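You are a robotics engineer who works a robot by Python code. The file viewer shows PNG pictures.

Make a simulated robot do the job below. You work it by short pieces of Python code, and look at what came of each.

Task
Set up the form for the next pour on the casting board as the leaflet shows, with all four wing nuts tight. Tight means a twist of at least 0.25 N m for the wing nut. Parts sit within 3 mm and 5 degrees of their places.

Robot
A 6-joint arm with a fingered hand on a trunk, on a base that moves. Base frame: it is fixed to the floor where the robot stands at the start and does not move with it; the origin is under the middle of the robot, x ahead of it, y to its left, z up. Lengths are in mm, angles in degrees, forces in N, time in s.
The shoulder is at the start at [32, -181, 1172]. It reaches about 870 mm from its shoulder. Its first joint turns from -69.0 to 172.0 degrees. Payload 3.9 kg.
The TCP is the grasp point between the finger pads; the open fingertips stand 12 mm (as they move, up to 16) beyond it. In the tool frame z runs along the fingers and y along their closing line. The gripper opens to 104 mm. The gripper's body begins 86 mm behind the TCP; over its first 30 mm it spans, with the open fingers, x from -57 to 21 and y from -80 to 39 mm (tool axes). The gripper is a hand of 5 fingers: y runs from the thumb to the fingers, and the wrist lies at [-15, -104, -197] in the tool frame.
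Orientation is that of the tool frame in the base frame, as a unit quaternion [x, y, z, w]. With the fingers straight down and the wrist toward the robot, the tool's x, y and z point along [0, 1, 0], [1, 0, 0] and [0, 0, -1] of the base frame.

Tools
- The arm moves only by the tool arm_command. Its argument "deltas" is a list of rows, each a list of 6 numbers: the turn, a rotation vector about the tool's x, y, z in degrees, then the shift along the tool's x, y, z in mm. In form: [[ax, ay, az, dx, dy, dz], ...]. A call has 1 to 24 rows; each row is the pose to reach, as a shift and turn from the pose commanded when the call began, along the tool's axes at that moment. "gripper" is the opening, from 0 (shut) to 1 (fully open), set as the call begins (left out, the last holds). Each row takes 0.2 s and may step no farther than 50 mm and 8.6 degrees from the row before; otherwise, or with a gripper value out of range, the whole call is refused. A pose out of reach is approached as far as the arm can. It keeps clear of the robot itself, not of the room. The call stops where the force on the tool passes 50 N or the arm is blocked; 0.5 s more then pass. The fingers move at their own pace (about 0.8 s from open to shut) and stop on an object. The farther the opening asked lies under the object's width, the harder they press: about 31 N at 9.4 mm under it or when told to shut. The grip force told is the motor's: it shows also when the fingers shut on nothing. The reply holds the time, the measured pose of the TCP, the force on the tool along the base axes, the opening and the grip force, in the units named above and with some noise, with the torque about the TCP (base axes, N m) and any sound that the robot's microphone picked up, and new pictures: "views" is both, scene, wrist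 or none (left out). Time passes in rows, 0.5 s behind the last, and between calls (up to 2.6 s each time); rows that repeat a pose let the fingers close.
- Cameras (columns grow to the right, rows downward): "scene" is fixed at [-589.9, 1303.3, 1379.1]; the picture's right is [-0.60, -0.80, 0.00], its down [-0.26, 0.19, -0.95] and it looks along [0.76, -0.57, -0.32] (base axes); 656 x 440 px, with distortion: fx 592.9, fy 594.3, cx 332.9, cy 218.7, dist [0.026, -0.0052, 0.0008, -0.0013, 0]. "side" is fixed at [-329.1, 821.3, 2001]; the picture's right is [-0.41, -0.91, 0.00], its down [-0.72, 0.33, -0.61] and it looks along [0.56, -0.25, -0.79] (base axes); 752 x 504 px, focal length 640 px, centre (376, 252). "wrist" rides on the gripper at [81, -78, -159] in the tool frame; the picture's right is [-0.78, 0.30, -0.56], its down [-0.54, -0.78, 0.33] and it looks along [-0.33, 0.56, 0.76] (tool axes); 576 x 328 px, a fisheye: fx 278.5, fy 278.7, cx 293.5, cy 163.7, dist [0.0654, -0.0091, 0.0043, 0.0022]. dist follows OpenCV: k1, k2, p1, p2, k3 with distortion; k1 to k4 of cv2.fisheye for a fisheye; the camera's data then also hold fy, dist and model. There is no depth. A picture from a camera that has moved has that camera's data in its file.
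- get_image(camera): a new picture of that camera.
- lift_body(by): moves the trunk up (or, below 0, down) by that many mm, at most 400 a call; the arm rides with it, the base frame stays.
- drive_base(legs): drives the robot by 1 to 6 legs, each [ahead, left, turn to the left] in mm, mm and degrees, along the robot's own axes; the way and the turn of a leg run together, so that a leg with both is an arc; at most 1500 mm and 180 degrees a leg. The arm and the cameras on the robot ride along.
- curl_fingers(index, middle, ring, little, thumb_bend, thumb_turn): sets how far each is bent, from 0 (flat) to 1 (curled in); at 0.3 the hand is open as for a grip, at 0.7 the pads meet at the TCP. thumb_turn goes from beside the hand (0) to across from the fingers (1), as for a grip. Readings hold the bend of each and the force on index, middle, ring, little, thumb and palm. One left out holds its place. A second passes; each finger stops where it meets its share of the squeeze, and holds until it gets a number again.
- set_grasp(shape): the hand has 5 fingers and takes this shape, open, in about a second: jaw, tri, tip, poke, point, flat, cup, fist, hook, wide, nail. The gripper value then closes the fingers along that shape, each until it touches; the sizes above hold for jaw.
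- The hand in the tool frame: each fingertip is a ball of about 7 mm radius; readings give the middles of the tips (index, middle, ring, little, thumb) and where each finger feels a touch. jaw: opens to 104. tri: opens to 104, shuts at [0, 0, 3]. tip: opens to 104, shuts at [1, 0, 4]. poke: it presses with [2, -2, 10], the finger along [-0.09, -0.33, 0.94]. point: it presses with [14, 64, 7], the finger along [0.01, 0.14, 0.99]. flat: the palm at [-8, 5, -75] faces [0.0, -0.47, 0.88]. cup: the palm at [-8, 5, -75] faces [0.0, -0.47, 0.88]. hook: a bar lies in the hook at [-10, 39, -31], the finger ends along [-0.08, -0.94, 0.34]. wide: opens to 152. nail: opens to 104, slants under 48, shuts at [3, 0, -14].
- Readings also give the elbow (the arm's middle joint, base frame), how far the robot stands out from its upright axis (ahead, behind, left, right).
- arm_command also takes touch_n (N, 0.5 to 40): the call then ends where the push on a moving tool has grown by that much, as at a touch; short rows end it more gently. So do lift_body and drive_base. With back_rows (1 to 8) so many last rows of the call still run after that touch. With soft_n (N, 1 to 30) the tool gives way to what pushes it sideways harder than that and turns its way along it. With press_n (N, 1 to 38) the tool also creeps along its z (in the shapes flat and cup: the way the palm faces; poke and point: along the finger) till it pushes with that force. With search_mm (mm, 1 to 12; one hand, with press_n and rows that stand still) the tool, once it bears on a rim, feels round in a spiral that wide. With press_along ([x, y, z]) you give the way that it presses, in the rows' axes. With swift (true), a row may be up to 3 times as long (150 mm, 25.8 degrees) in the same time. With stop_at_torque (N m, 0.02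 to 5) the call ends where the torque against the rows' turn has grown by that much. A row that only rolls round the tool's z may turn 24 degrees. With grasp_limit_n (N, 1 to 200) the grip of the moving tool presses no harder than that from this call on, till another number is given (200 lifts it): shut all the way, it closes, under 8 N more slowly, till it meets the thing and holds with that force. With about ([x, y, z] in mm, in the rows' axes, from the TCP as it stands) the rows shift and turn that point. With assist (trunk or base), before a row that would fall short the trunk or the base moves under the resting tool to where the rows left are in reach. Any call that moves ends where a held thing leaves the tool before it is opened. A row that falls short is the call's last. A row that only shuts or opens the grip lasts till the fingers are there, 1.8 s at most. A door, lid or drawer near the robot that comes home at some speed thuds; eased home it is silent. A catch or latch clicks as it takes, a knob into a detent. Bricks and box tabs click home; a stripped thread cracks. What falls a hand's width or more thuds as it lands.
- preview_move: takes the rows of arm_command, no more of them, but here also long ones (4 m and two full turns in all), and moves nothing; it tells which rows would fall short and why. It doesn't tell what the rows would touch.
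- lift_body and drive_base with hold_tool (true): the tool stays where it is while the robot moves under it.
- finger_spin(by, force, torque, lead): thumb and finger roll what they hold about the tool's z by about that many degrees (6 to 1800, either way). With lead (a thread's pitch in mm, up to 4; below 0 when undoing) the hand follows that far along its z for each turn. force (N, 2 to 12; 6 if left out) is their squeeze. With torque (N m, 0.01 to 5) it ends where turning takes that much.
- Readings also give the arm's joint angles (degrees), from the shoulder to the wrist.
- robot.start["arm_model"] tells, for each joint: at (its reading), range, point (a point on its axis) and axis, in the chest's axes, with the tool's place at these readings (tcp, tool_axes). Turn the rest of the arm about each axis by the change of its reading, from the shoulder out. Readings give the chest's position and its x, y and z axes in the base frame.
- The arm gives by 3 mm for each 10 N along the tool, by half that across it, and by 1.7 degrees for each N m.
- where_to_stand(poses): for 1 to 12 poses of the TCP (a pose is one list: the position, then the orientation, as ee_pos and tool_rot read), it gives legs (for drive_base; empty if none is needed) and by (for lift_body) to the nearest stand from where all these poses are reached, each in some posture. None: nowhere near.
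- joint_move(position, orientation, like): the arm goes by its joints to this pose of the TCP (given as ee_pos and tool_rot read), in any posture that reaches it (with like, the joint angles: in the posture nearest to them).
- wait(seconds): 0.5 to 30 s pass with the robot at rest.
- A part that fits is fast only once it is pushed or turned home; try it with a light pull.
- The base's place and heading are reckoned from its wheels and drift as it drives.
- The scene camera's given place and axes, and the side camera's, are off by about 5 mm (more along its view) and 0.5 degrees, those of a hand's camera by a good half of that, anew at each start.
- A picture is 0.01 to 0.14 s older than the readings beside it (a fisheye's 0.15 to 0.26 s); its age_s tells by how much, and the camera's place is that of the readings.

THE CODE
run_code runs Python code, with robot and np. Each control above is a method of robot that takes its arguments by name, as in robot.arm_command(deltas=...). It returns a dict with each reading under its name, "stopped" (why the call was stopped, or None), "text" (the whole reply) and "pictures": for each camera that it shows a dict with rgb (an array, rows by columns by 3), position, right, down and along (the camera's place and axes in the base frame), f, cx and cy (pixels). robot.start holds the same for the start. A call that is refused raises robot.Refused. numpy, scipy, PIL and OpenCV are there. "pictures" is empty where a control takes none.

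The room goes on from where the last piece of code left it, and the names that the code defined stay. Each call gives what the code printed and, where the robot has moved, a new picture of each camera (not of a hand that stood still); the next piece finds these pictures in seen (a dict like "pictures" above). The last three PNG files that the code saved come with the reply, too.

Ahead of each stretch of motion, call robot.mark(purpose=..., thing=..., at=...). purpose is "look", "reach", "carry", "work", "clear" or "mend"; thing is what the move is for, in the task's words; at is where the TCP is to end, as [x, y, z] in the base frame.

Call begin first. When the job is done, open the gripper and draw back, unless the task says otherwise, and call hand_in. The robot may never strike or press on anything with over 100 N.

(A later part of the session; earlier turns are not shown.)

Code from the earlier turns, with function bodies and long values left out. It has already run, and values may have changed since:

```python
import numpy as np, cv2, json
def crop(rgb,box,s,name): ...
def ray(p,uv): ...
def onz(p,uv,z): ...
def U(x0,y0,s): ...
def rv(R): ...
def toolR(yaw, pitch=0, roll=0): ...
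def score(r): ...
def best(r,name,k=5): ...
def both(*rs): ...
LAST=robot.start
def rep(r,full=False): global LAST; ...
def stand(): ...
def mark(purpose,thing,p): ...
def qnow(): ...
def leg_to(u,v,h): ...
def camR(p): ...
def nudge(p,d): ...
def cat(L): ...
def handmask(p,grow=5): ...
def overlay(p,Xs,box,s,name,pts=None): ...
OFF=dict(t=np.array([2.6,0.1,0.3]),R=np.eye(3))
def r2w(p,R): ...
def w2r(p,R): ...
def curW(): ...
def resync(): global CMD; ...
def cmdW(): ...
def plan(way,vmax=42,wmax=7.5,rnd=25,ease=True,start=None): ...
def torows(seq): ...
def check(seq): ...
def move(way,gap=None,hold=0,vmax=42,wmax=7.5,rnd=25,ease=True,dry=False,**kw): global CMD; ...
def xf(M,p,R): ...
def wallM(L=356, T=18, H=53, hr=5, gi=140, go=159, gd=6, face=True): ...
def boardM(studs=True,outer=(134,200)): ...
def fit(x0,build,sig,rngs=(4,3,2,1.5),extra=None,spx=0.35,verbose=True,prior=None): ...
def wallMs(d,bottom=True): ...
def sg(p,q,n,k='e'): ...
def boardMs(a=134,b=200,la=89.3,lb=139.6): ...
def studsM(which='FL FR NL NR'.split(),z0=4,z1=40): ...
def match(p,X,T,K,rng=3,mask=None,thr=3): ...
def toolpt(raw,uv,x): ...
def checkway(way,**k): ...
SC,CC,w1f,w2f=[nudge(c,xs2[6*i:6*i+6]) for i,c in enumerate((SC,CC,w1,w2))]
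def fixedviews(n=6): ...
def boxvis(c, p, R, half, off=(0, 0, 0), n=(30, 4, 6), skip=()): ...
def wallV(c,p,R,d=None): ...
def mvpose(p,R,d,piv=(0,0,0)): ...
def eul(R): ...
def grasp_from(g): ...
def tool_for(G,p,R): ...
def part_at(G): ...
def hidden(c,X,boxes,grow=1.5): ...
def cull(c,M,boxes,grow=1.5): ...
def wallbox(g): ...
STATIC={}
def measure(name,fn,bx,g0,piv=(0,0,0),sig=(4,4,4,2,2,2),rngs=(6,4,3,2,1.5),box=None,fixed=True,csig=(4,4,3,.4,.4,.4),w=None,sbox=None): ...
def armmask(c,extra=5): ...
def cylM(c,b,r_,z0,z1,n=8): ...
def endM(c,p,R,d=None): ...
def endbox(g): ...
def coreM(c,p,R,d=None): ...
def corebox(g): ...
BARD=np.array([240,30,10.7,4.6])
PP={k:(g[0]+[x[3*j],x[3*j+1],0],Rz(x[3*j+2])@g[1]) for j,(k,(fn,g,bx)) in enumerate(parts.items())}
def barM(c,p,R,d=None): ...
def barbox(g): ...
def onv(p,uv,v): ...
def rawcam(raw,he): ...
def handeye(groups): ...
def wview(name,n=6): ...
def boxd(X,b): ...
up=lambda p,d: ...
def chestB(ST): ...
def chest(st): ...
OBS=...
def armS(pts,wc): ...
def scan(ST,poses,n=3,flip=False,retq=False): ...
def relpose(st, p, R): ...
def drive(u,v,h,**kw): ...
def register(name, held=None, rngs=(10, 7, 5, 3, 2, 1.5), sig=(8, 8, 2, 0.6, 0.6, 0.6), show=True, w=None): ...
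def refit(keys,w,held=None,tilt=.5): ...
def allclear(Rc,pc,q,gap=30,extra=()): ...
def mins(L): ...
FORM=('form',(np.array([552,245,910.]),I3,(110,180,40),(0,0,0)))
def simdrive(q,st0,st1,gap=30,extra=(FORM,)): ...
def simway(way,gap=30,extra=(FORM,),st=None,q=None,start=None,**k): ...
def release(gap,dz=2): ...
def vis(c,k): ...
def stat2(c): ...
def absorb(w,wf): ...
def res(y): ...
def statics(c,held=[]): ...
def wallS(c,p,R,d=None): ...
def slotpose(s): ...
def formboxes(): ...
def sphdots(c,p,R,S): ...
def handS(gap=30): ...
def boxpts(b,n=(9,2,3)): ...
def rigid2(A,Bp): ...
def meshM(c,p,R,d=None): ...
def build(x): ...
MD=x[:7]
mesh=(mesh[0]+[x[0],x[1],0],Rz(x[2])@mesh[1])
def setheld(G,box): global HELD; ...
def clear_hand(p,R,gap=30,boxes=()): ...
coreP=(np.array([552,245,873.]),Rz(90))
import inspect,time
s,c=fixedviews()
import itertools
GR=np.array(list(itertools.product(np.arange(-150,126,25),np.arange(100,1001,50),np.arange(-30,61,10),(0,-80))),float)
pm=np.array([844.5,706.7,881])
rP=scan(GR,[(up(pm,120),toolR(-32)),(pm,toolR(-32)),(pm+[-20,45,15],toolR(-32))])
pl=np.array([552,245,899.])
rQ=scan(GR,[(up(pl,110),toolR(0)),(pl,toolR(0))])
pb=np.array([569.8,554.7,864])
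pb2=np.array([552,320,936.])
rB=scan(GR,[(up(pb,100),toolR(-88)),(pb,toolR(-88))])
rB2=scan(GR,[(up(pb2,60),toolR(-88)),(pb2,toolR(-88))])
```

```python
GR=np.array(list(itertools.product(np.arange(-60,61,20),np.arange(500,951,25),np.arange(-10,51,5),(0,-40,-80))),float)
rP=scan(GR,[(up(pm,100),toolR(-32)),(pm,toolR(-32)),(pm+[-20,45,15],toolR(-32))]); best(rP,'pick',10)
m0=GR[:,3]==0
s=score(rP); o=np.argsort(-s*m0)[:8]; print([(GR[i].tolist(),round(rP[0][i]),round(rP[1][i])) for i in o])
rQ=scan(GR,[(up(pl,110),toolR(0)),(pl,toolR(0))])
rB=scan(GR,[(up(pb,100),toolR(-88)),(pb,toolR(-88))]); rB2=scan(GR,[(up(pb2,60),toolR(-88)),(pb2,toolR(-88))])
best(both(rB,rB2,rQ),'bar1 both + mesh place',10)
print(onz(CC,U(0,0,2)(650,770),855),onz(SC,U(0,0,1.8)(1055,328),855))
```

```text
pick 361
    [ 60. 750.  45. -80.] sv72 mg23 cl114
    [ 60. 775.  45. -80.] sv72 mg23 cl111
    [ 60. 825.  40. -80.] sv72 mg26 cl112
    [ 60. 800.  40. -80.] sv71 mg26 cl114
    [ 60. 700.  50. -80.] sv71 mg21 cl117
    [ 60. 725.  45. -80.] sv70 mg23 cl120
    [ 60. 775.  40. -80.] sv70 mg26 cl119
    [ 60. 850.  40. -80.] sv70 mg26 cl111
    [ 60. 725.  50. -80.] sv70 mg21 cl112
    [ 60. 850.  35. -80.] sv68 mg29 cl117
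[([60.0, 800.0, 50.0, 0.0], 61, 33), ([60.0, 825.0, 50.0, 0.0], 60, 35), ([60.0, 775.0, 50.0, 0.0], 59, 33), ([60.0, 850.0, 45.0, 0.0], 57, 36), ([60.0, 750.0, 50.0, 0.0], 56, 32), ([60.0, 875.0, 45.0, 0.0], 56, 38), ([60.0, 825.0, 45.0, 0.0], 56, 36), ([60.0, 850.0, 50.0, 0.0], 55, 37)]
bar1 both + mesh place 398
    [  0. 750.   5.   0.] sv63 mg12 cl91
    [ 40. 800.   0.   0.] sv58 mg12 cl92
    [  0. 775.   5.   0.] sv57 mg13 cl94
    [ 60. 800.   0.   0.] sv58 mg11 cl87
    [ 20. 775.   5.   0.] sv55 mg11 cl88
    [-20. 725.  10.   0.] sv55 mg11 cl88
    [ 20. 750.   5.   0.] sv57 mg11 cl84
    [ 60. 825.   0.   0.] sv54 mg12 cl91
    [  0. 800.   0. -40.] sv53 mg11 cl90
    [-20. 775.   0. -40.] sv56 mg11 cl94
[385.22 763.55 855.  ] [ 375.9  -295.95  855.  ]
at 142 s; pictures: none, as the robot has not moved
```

```python
p,R=cmdW(); print(p,eul(R))
mark('clear','core',up(p,105))
release(66,2)
setheld(None,None)
move([(up(p,105),R)],hold=2,vmax=35)
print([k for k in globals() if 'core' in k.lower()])
print(coreP)
```

```text
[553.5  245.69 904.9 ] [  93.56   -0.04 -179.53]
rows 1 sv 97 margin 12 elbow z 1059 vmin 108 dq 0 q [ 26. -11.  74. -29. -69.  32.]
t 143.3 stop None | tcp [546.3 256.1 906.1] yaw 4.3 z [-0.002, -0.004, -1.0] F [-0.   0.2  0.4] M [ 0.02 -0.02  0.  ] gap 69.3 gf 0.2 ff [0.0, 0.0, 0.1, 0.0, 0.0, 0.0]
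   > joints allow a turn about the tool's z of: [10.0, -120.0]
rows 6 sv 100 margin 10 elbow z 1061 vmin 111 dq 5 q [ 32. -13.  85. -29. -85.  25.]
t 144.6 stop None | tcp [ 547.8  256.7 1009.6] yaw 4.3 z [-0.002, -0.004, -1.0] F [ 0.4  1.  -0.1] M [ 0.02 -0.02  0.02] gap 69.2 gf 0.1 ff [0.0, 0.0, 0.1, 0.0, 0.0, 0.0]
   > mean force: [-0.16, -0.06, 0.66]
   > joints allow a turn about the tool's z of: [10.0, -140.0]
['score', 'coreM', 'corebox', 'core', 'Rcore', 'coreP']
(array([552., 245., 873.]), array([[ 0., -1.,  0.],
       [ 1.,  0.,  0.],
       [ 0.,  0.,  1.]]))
at 145 s; pictures: scene, wrist, side
```

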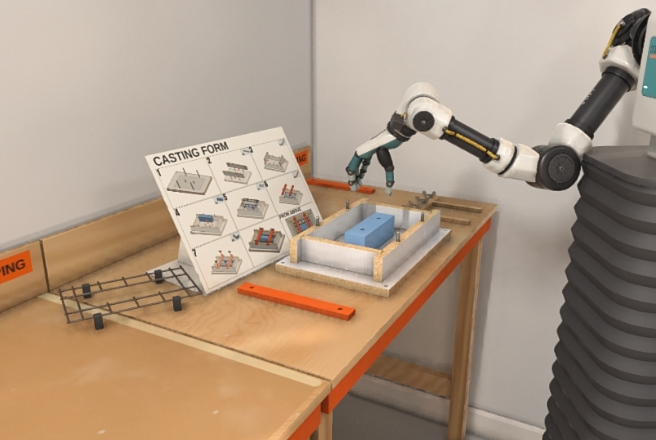

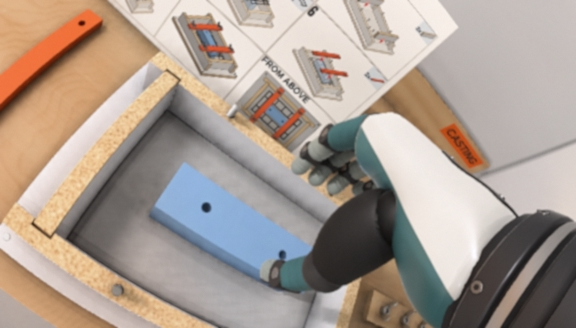

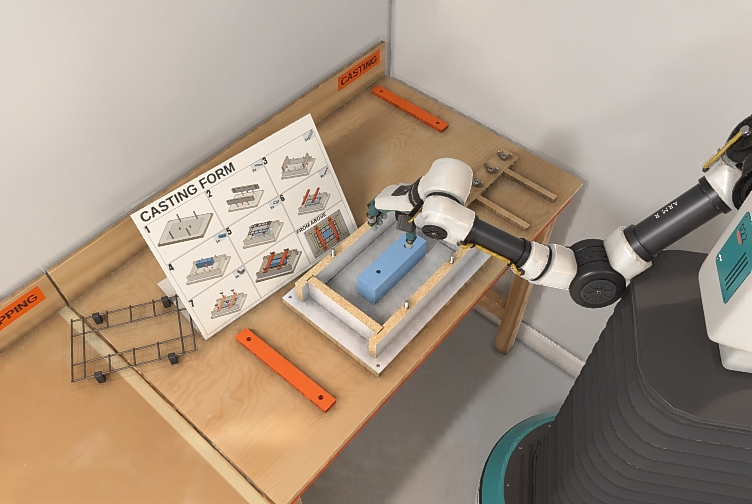

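```python
wf,g=measure('v40',coreM,corebox,coreP,piv=(0,0,27),sig=(3,3,3,2,2,2),box=(0,0,576,328))
STATIC['coreP']=(coreM,g,corebox)
stA=(55,790,47,0)
print(simdrive(qnow(),tuple(stand())+(0,),stA,70))
print(leg_to(*stA[:3]))
```

```text
n,med px [(229, 0.2), (80, 0.16), (111, 0.07), (106, 0.1)]
cam [ 1.44  2.03  0.89 -0.24 -0.27  0.39] part [551.82 244.37 872.81] ypr [89.96  0.42  0.43] sd [0.09 0.11 0.14 0.12 0.13 0.07]
({'leaf': 143, 'room': 513, 'table': 147, 'form': 52, 'armroom': 216, 'arm': 132}, 'umax 55 vmin 116')
[509.68320007873484, 456.44968791515646, 15.299999999999997]
at 145 s; pictures: a.png, b.png
```

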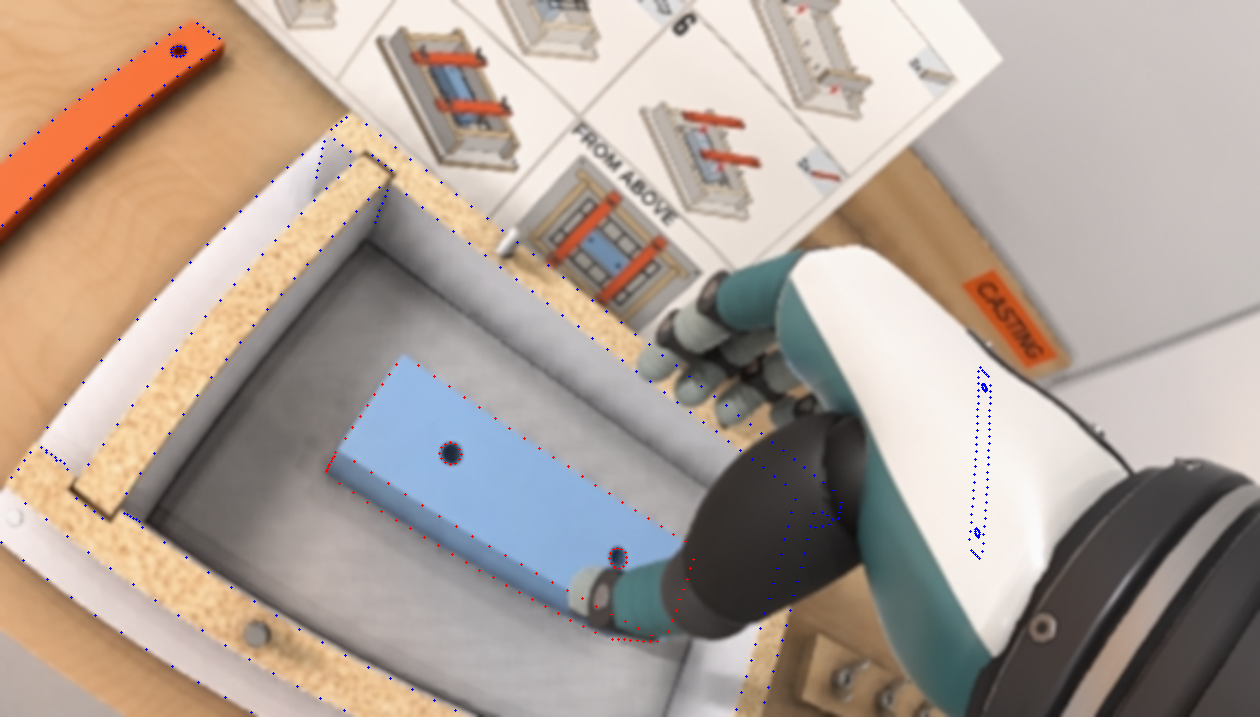

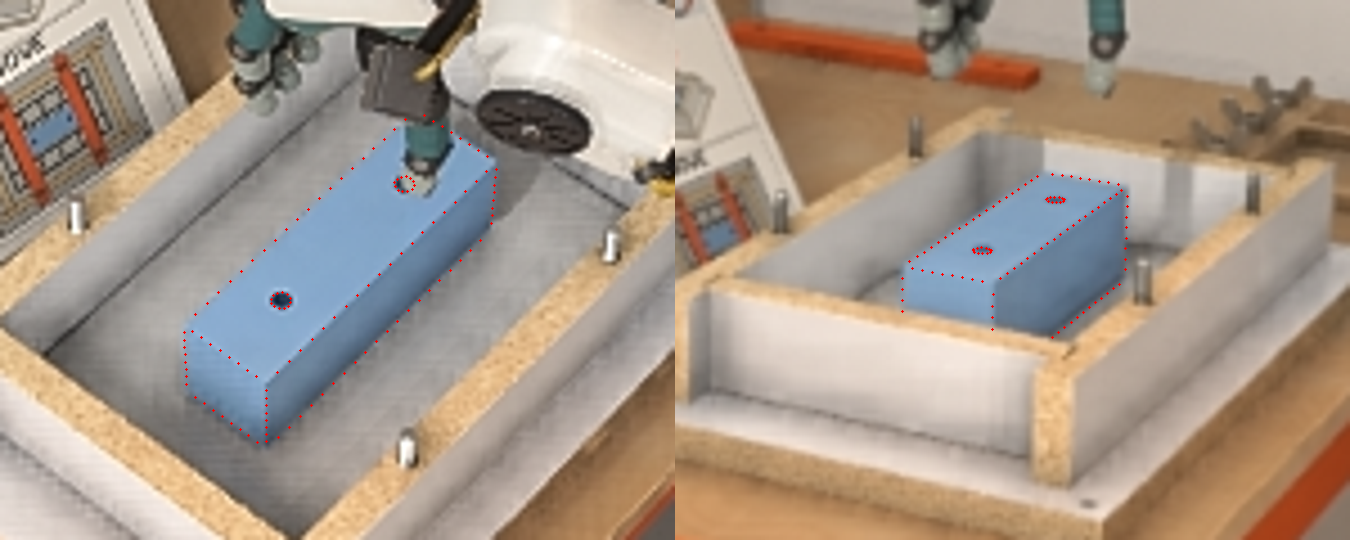

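```python
mark('reach','mesh',(830,690,880))
drive(55,790,47)
r=rep(robot.set_grasp(shape='tri'),True); resync()
print(curW()[0])
```

```text
t 149.4 stop None | tcp [ 599.3 1094.3 1010.5] yaw 20.1 z [-0.003, -0.003, -1.0] F [ 0.3 -0.   0.3] M [-0.   -0.01  0.02] gap 69.2 gf 0.1 ff [0.0, 0.0, 0.0, 0.0, 0.1, 0.1]
stand [ 72.43 795.89  47.7 ]
t 150.3 stop None | tcp [ 599.4 1094.  1010.5] yaw 20.1 z [-0.003, -0.003, -1.0] F [-0.5  0.1 -0.5] M [-0.04 -0.01 -0.02] gap 97.9 gf 0.0 ff [0.0, 0.0, 0.0, 0.1, 0.0, 0.0]
t: 150.3
ee_pos: [83.1, 1244.7, 1010.5]
tool_rot: [0.383, 0.924, -0.002, 0.0]
wrist_force: [-0.5, -0.1, -0.5]
moment: [-0.03, -0.02, -0.02]
finger_gap: 97.9
grasp_force: 0.0
shape: tri
bend: [0.32, 0.3, 0.92, 0.92, 0.33, 0.98]
finger forces: [0.0, 0.0, 0.0, 0.1, 0.0, 0.0]
fingertips: [[7.3, 54.1, 4.4], [-9.1, 58.9, 4.8], [-25.0, -6.6, -50.0], [-37.1, -10.6, -56.4], [-0.3, -59.4, 1.7]]
joint angles: [31.9, -12.9, 0.0, 85.8, -29.2, -84.6, 25.0]
elbow: [-109.5, 912.1, 1078.5]
trunk travel left (down, up): [-439.0, 18.0]
robot x, y, heading: [-269.4, 752.4, 72.6]
stands out: [648.0, 305.0, 284.0, 284.0]
chest position: [-280.5, 721.4, 1335.7]
chest axes: [[0.3009, 0.9536, -0.0026], [-0.9536, 0.3009, 0.0015], [0.0022, 0.002, 1.0]]
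[ 613.89 1082.26 1009.82]
at 150 s; pictures: scene, wrist, side
```

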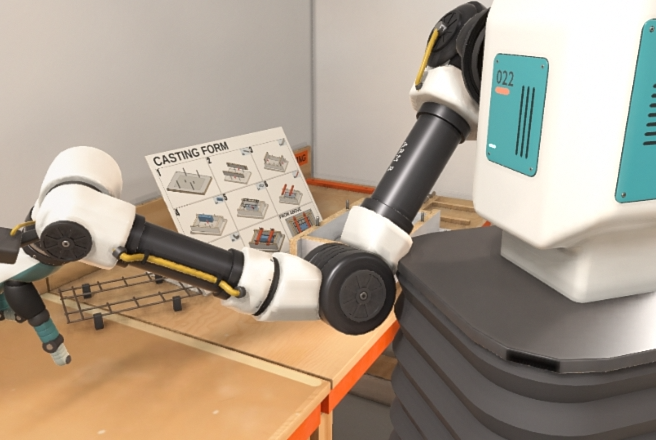

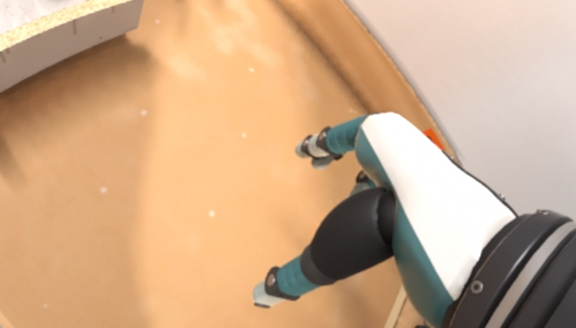

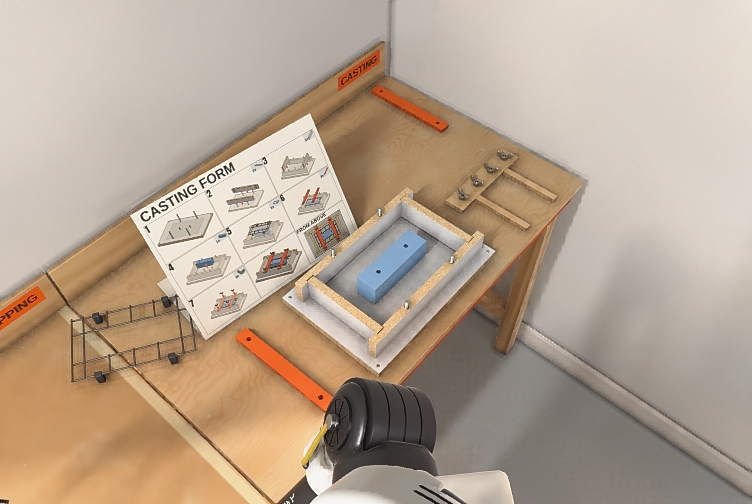

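```python
pg=mesh[0]+mesh[1]@[24.5,0,23]; Rg=toolR(eul(mesh[1])[0]-90)
way=[(up(pg,65),Rg)]
print(pg,simway(way,90))
move(way,gap=86,hold=3)
w=wview('v41')
STATIC['mesh']=(meshM,mesh,None)
st=statics(w,[]); overlay(w,[(st[0],(0,0,255))],(0,0,576,328),2.2,'a.png')
print(LAST['fingertips'])
```

```text
[857.54 727.45 878.  ] ({'leaf': 65, 'room': 987, 'table': 76, 'form': 312, 'armroom': 926, 'arm': 140, 'sv': 70, 'mg': 11, 'err': 0}, array([ 31.74,  32.81,  57.62,  -5.65, -76.66,  65.33]))
rows 15 sv 70 margin 13 elbow z 1058 vmin 685 dq 7 q [ 32.  33.  58.  -6. -77.  65.]
t 153.8 stop None | tcp [848.5 741.5 941.9] yaw -31.8 z [0.001, 0.002, -1.0] F [-1.1 -0.2  0.2] M [0.   0.01 0.01] gap 86.3 gf 0.0 ff [0.0, 0.1, 0.0, 0.0, 0.1, 0.0]
   > mean force: [0.22, -0.37, -0.19]
   > joints allow a turn about the tool's z of: [30.0, -100.0]
[[9.1, 49.5, 3.9], [-8.5, 49.1, 4.0], [-24.9, -7.3, -55.4], [-37.4, -8.1, -62.3], [0.1, -51.2, 2.4]]
at 154 s; pictures: scene, wrist, side, a.png
```

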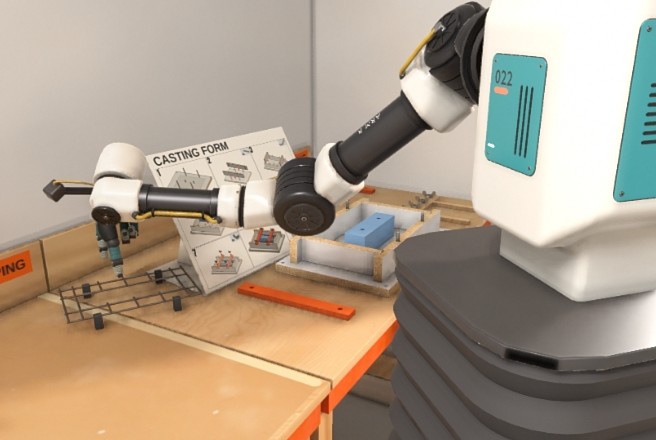

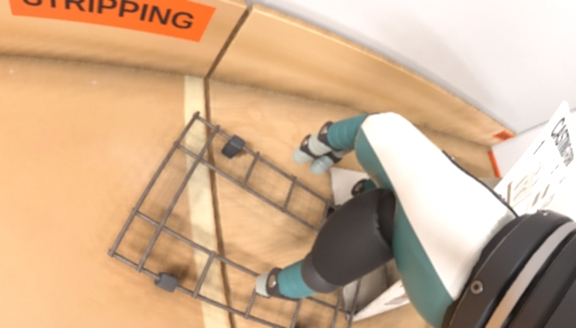

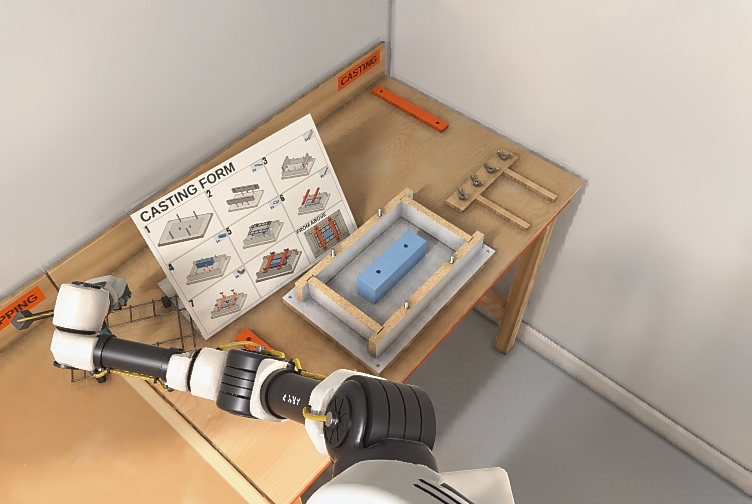

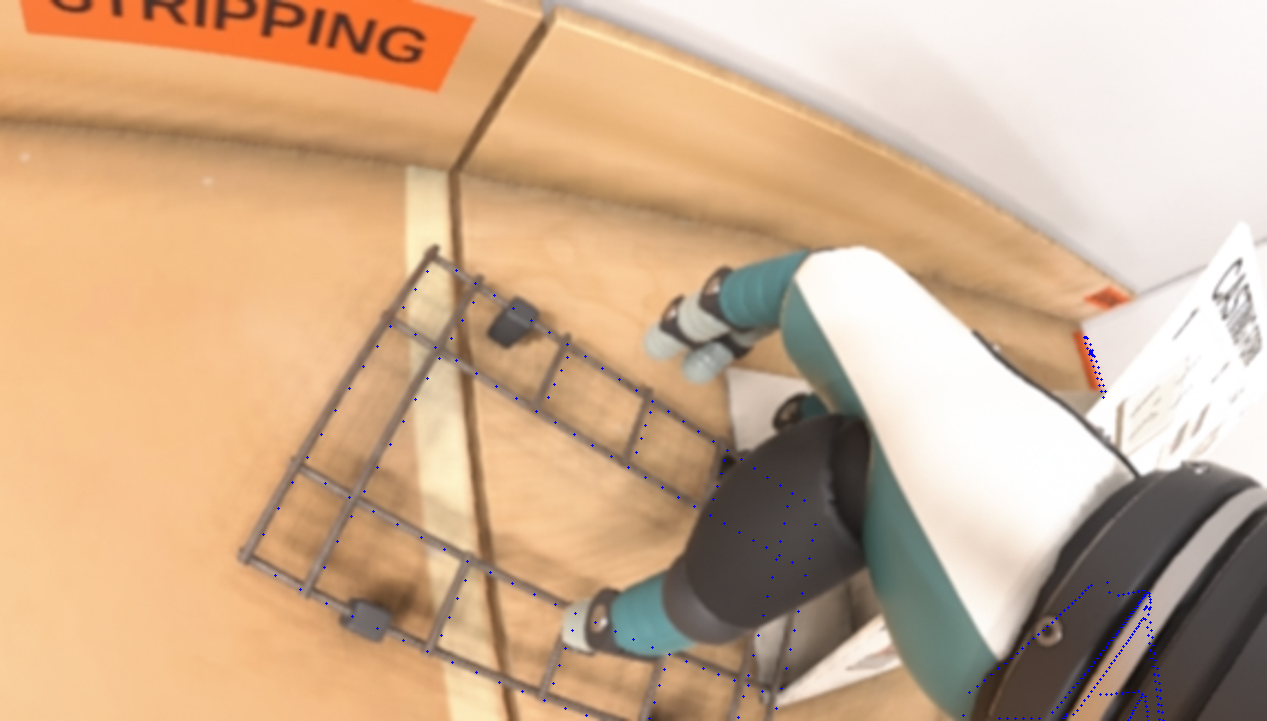

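```python
m=xf(meshM(w,*mesh),*mesh)
x,sd=fit(np.zeros(6),lambda y:[(nudge(w,y),m)],(6,6,2,.4,.4,.8),rngs=(7,5,3,2,1.5)); print(x,sd)
wf=nudge(w,x)
D=camR(wf)@camR(w).T; pT,RT=curW(); pT2=wf['position']+D@(pT-w['position']); print('tcp shift',pT2-pT,np.degrees(rv(D)))
overlay(wf,[(m[0],(0,0,255))],(80,80,420,328),3.6,'a.png')
# ring knuckle in the tool frame
o=RT.T@(w['position']-pT)
for uv in [(790/2.2,410/2.2),(778/2.2,418/2.2),(660/2.2,343/2.2),(700/2.2,365/2.2),(575/2.2,625/2.2)]:
    d=RT.T@ray(w,np.array(uv)); print([ (o+d*(xx-o[0])/d[0]).round(1) for xx in (9,0,-8.5,-19,-26)])
s,c=fixedviews(); crop(c['rgb'],(70,190,170,300),8,'b.png')
S=np.array([[-26,y_,z_] for y_ in(0,) for z_ in(-10,-20,-30,-40)])@RT.T+pT2
overlay(c,[(S,(255,0,0)),(np.array(LAST['fingertips'])@RT.T+pT2,(0,255,0))],(70,190,170,300),8,'b.png')
```

```text
n,med px [(106, 0.26)]
[-0.46  3.98  1.09 -0.42  0.99 -0.16] [0.59 0.7  0.56 0.14 0.18 0.07]
tcp shift [-2.41  1.3   2.73] [-0.91  0.39 -0.44]
[array([  9. ,  -4.8, -74.6]), array([  0. ,   4.2, -64.2]), array([ -8.5,  12.6, -54.4]), array([-19. ,  23.1, -42.2]), array([-26. ,  30.1, -34.1])]
[array([  9. ,  -5.8, -71.2]), array([  0. ,   3. , -60.4]), array([ -8.5,  11.4, -50.1]), array([-19. ,  21.7, -37.5]), array([-26. ,  28.6, -29.1])]
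[array([ 9. , 49.2,  0.9]), array([ 0. , 64.8, 20.5]), array([-8.5, 79.5, 39. ]), array([-19. ,  97.6,  61.9]), array([-26. , 109.8,  77.2])]
[array([  9. ,  25.8, -31.1]), array([  0. ,  38.5, -15.4]), array([-8.5, 50.6, -0.6]), array([-19. ,  65.4,  17.8]), array([-26. ,  75.3,  30. ])]
[array([  9. , -53.2, -11.3]), array([  0. , -50.1,   6.8]), array([ -8.5, -47.2,  24. ]), array([-19. , -43.6,  45.1]), array([-26. , -41.2,  59.2])]
at 154 s; pictures: a.png, b.png
```

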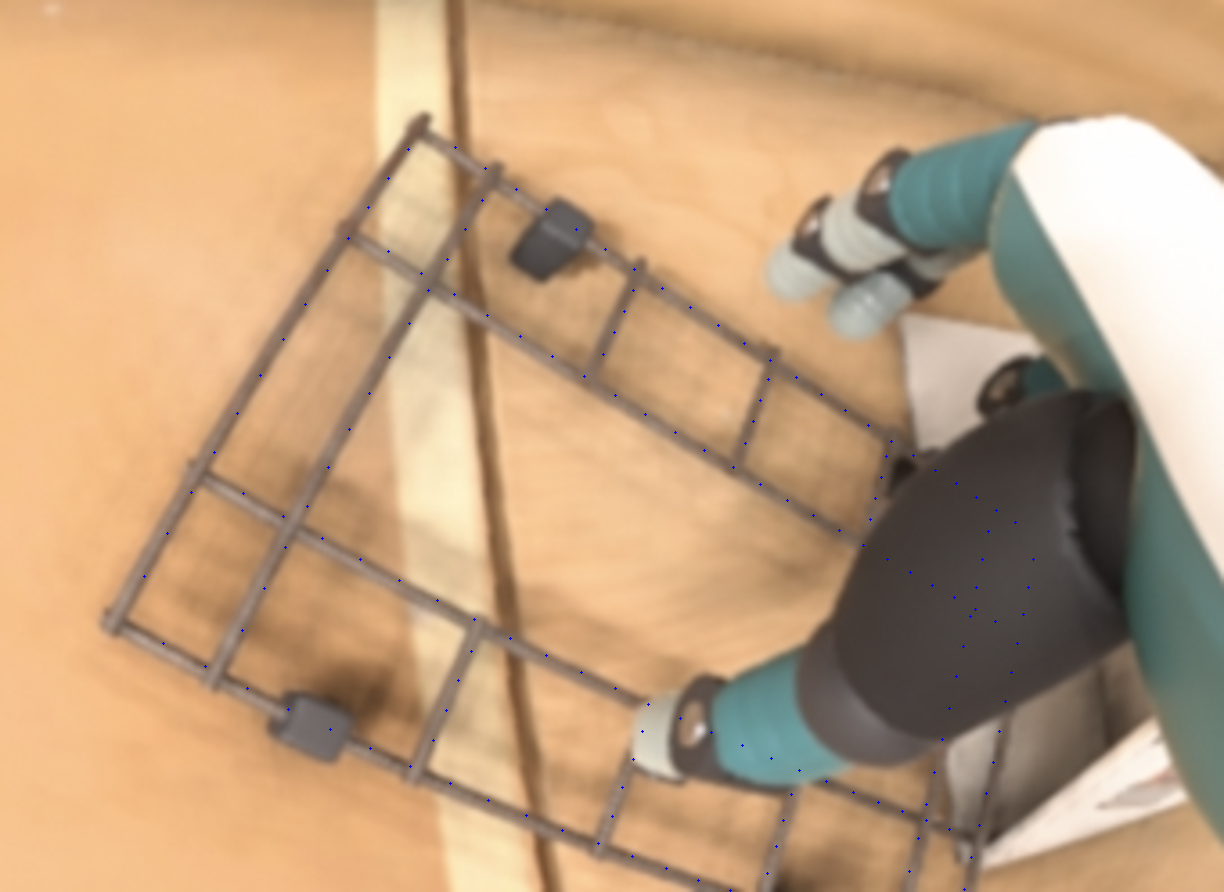

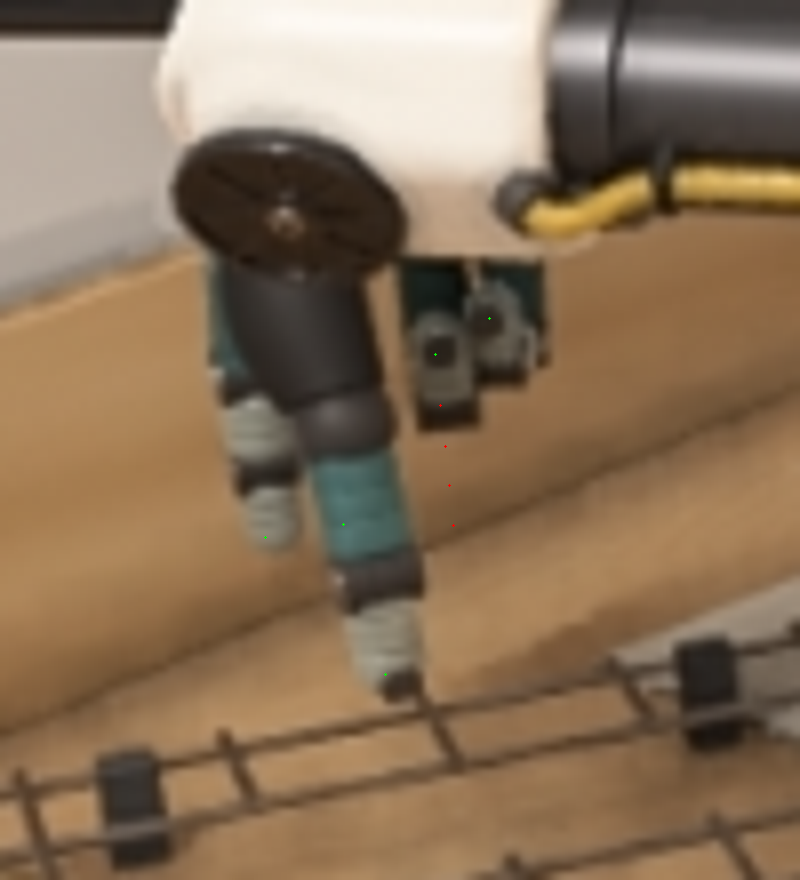

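```python
def fitpart(w,fn,g0,sig=(6,6,4,.3,.3,1.5),rngs=(7,5,3,2,1.5),piv=(0,0,0),box=(80,60,420,328),hb=None):
    m0=fn(w,*g0)
    if hb: k=~hidden(w,xf(m0,*g0)[0],hb,.5); m0=tuple(a[k] for a in m0)
    x,sd=fit(np.zeros(6),lambda y:[(w,xf(m0,*mvpose(*g0,y,piv)))],sig,rngs=rngs); g=mvpose(*g0,x,piv)
    print('part',g[0],eul(g[1]),'sd',sd); overlay(w,[(xf(m0,*g)[0],(255,0,0))],box,1260/(box[2]-box[0]),'a.png'); return g
g=fitpart(w,meshM,mesh,piv=(24,0,23))
del STATIC['mesh']
pg=g[0]+g[1]@[23.3,0,23]+[0,0,1]; Rg=toolR(eul(g[1])[0]-90,-4)
print(pg,curW()[0]-cmdW()[0])
move([(up(pg,18),Rg)],hold=3,vmax=30)
w=wview('v42'); g=fitpart(w,meshM,g,piv=(24,0,23),sig=(3,3,3,.4,.4,1))
pT,RT=curW(); T=np.array(LAST['fingertips'])@RT.T+pT; print('tips in mesh frame\n',(T-g[0])@g[1]); print(pT-cmdW()[0])
```

```text
n,med px [(106, 0.27)]
part [847.74 706.65 851.74] [58.29 -0.85  0.05] sd [0.07 0.08 0.23 0.18 0.14 0.06]
[859.82 726.17 876.08] [ 2.4   0.14 -1.38]
rows 6 sv 53 margin 40 elbow z 1114 vmin 691 dq 8 q [ 37.  29.  42. -12. -68.  65.]
t 155.7 stop None | tcp [846.7 739.6 894.4] yaw -31.3 z [-0.033, -0.058, -0.998] F [0.2 0.4 0.2] M [ 0.   -0.01  0.02] gap 86.3 gf 0.1 ff [0.0, 0.0, 0.1, 0.0, 0.0, 0.1]
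   > mean force: [-0.1, 0.0, -0.13]
   > joints allow a turn about the tool's z of: [20.0, -80.0]
n,med px [(79, 0.11)]
part [846.77 706.69 852.99] [58.33 -0.86 -0.02] sd [0.07 0.07 0.16 0.12 0.12 0.05]
tips in mesh frame
 [[ 31.39 -49.31  36.32]
 [ 13.84 -48.87  37.65]
 [  2.46   7.73  98.02]
 [ -9.44   8.58 105.92]
 [ 22.76  51.41  38.25]]
[-1.63 -0.52  0.04]
at 156 s; pictures: scene, wrist, side, a.png
```

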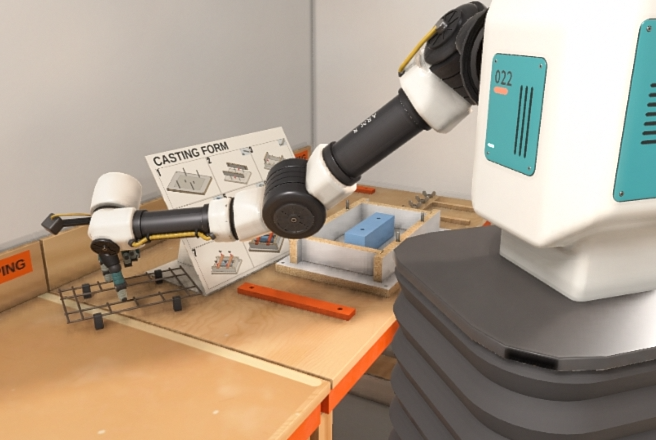

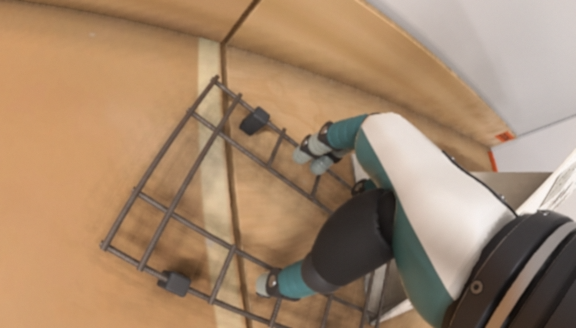

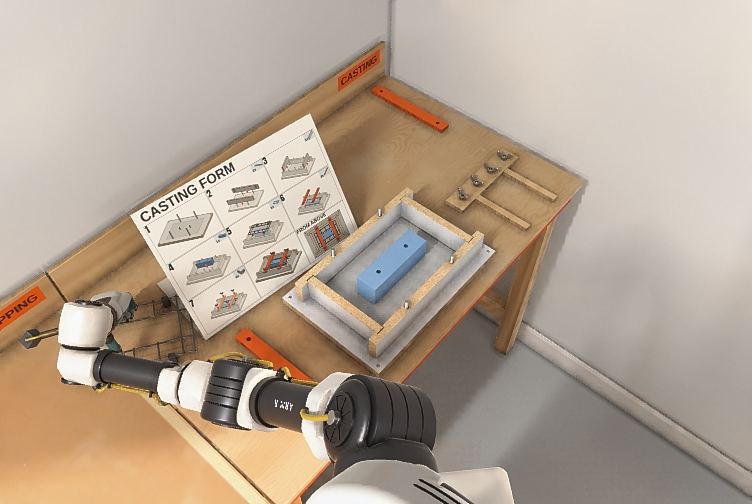

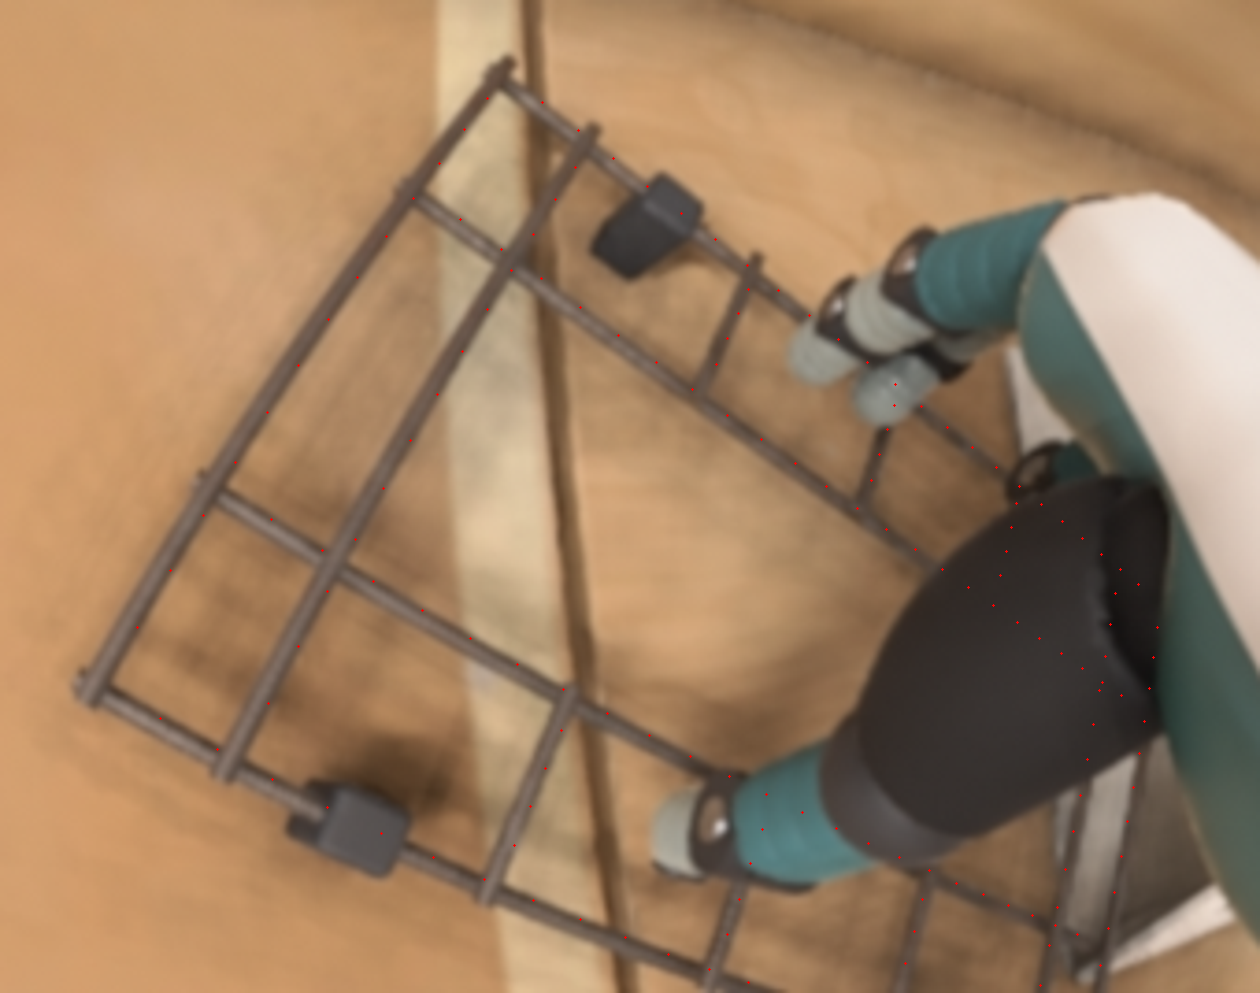

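```python
p,R=cmdW()
move([(p+g[1]@[.8,-1,-16.8],R)],vmax=10,hold=1)
r=rep(robot.arm_command(deltas=[[0]*6],gripper=0,grasp_limit_n=12),True)
robot.wait(seconds=.5) if False else None
w=wview('v43'); g=fitpart(w,meshM,g,piv=(24,0,23),sig=(3,3,3,2,2,2))
pT,RT=curW(); T=np.array(LAST['fingertips'])@RT.T+pT; print('tips in mesh frame\n',(T-g[0])@g[1]); print(pT-cmdW()[0])
```

```text
rows 4 sv 45 margin 34 elbow z 1121 vmin 717 dq 3 q [ 38.  28.  36. -14. -64.  67.]
t 156.8 stop None | tcp [850.7 741.9 878. ] yaw -31.3 z [-0.033, -0.058, -0.998] F [-0.3 -0.3  0.2] M [ 0.04 -0.01 -0.03] gap 86.3 gf 0.1 ff [0.1, 0.1, 0.1, 0.1, 0.0, 0.1]
   > joints allow a turn about the tool's z of: [10.0, -80.0]
t 158.1 stop None | tcp [850.7 741.7 877.9] yaw -31.3 z [-0.033, -0.058, -0.998] F [-0.2  0.1  0. ] M [-0.01  0.03  0.01] gap 72.3 gf 0.1 ff [0.5, 0.1, 0.0, 0.0, 0.0, 0.1]
t: 158.1
ee_pos: [459.3, 1030.9, 877.9]
tool_rot: [0.745, 0.666, -0.024, 0.023]
wrist_force: [-0.2, 0.0, 0.0]
mean force: [-0.07, 0.15, 0.08]
moment: [-0.02, 0.02, 0.01]
finger_gap: 72.3
grasp_force: 0.1
shape: tri
bend: [0.45, 0.45, 0.95, 0.96, 0.4, 0.99]
finger forces: [0.5, 0.1, 0.0, 0.0, 0.0, 0.1]
fingertips: [[8.2, 38.5, 3.8], [-8.8, 40.5, 4.0], [-24.9, -7.3, -55.4], [-37.4, -8.1, -62.3], [0.3, -47.2, 2.8]]
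touch: [[7.9, 33.7, 3.6], -, -, -, -]
joint angles: [38.0, 28.2, 0.0, 37.3, -13.9, -64.7, 66.6]
elbow: [110.5, 848.7, 1123.5]
joints allow a turn about the tool's z of: [10.0, -80.0]
trunk travel left (down, up): [-439.0, 18.0]
robot x, y, heading: [-269.4, 752.4, 72.6]
stands out: [526.0, 305.0, 284.0, 687.0]
chest position: [-277.9, 719.6, 1334.8]
chest axes: [[0.3009, 0.9536, -0.0025], [-0.9536, 0.3009, 0.0036], [0.0042, 0.0013, 1.0]]
n,med px [(71, 0.11)]
part [846.38 707.03 852.33] [58.1  -0.76  0.06] sd [0.07 0.07 0.13 0.13 0.11 0.06]
tips in mesh frame
 [[ 34.2  -40.96  20.68]
 [ 17.25 -42.98  21.84]
 [  5.85   5.05  82.13]
 [ -6.07   5.86  90.  ]
 [ 26.24  44.73  21.94]]
[0.96 1.2  0.33]
at 158 s; pictures: scene, wrist, side, a.png
```

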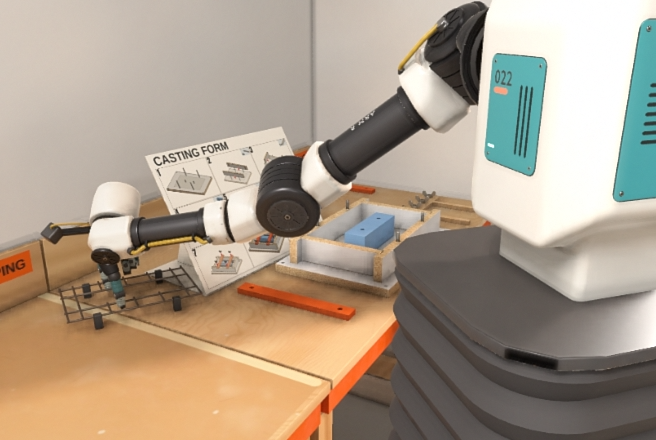

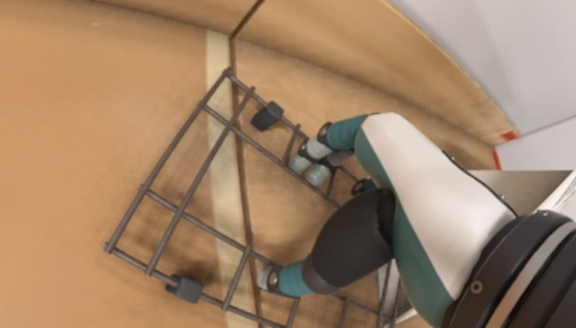

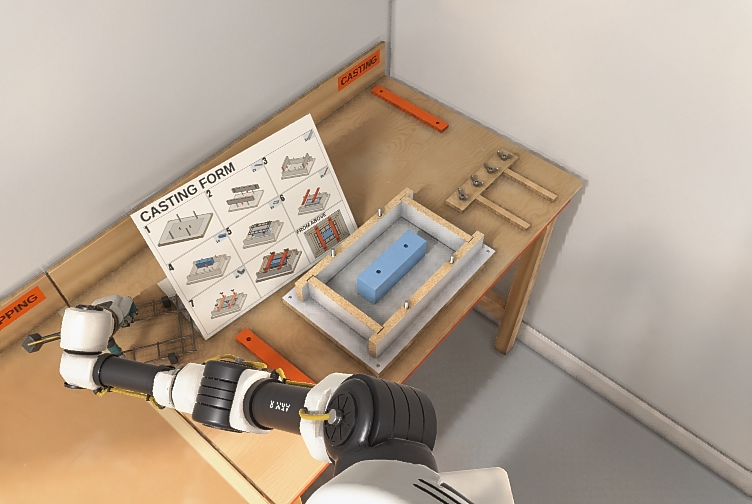

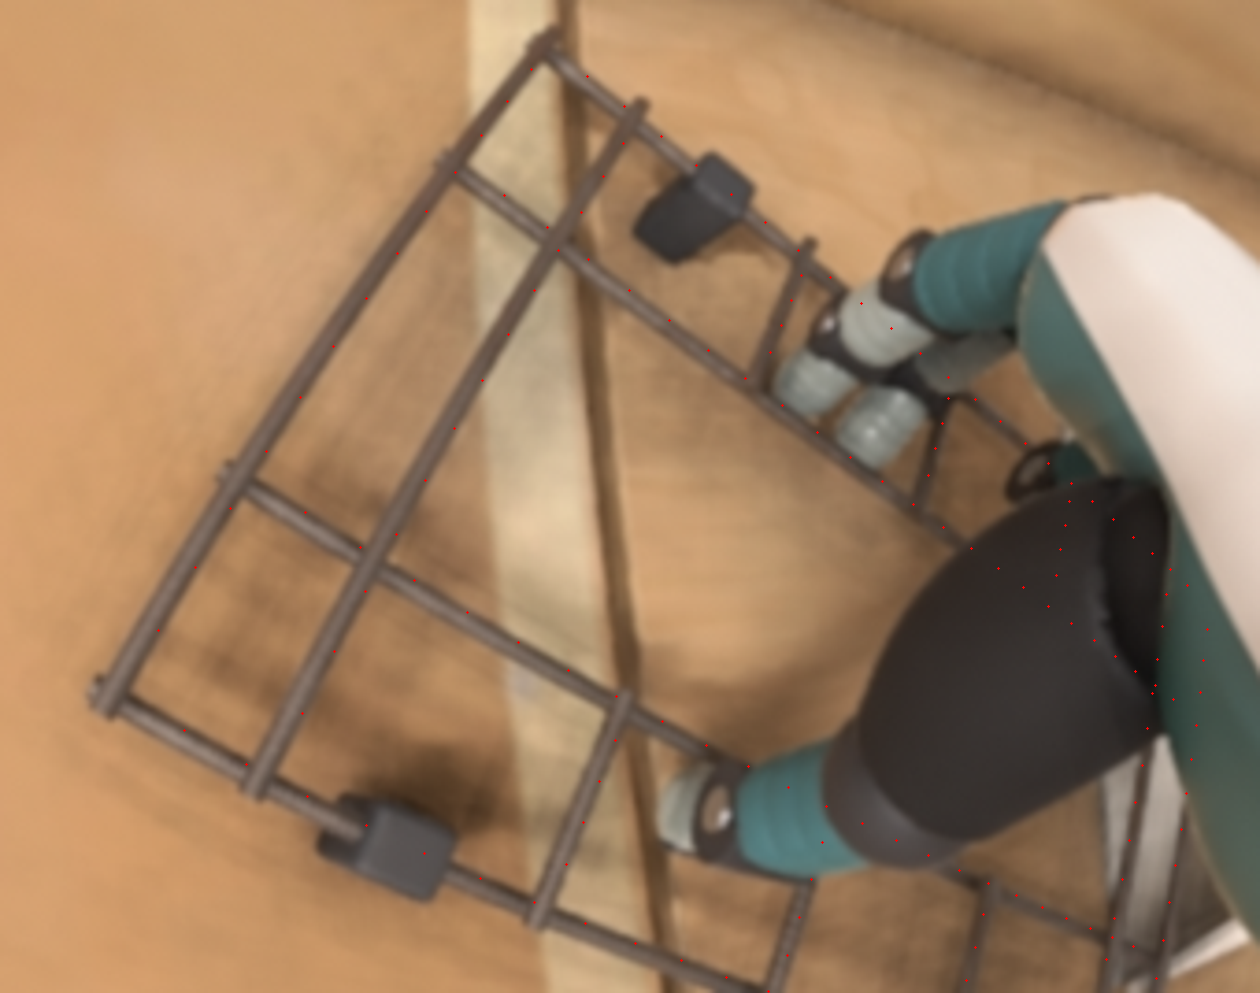

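```python
r=rep(robot.arm_command(deltas=[[0]*6]*3,gripper=0,grasp_limit_n=12)); print(r['fingertips'],r.get('touch'))
w=wview('v43'); g=fitpart(w,meshM,g,piv=(24,0,23),sig=(3,3,3,2,2,2))
pT,RT=curW(); T=np.array(LAST['fingertips'])@RT.T+pT; print('tips in mesh frame\n',(T-g[0])@g[1]); print(pT-cmdW()[0])
```

```text
t 159.2 stop None | tcp [850.8 741.7 877.8] yaw -31.2 z [-0.039, -0.058, -0.998] F [0.7 0.1 0.1] M [0.03 0.03 0.03] gap 70.1 gf 11.8 ff [5.6, 5.6, 0.0, 0.0, 10.9, 0.0]
   > mean force: [0.14, 0.01, 0.37]
   > touch: [[7.7, 33.4, 4.1], [-9.1, 33.6, 3.9], -, -, [-0.1, -38.4, 4.2]]
   > joints allow a turn about the tool's z of: [10.0, -80.0]
[[7.9, 37.7, 4.1], [-9.2, 38.2, 4.2], [-25.6, -7.4, -62.4], [-36.1, -7.7, -67.1], [-0.2, -44.2, 4.7]] [[7.7, 33.4, 4.1], [-9.1, 33.6, 3.9], None, None, [-0.1, -38.4, 4.2]]
n,med px [(66, 0.12)]
part [847.21 706.59 852.21] [58.06 -0.74  0.09] sd [0.08 0.08 0.15 0.14 0.12 0.06]
tips in mesh frame
 [[ 33.97 -39.25  20.21]
 [ 16.92 -39.81  21.52]
 [  5.9    5.69  89.28]
 [ -4.18   5.95  94.83]
 [ 25.54  42.62  20.35]]
[1.09 1.24 0.23]
at 159 s; pictures: scene, wrist, side, a.png
```

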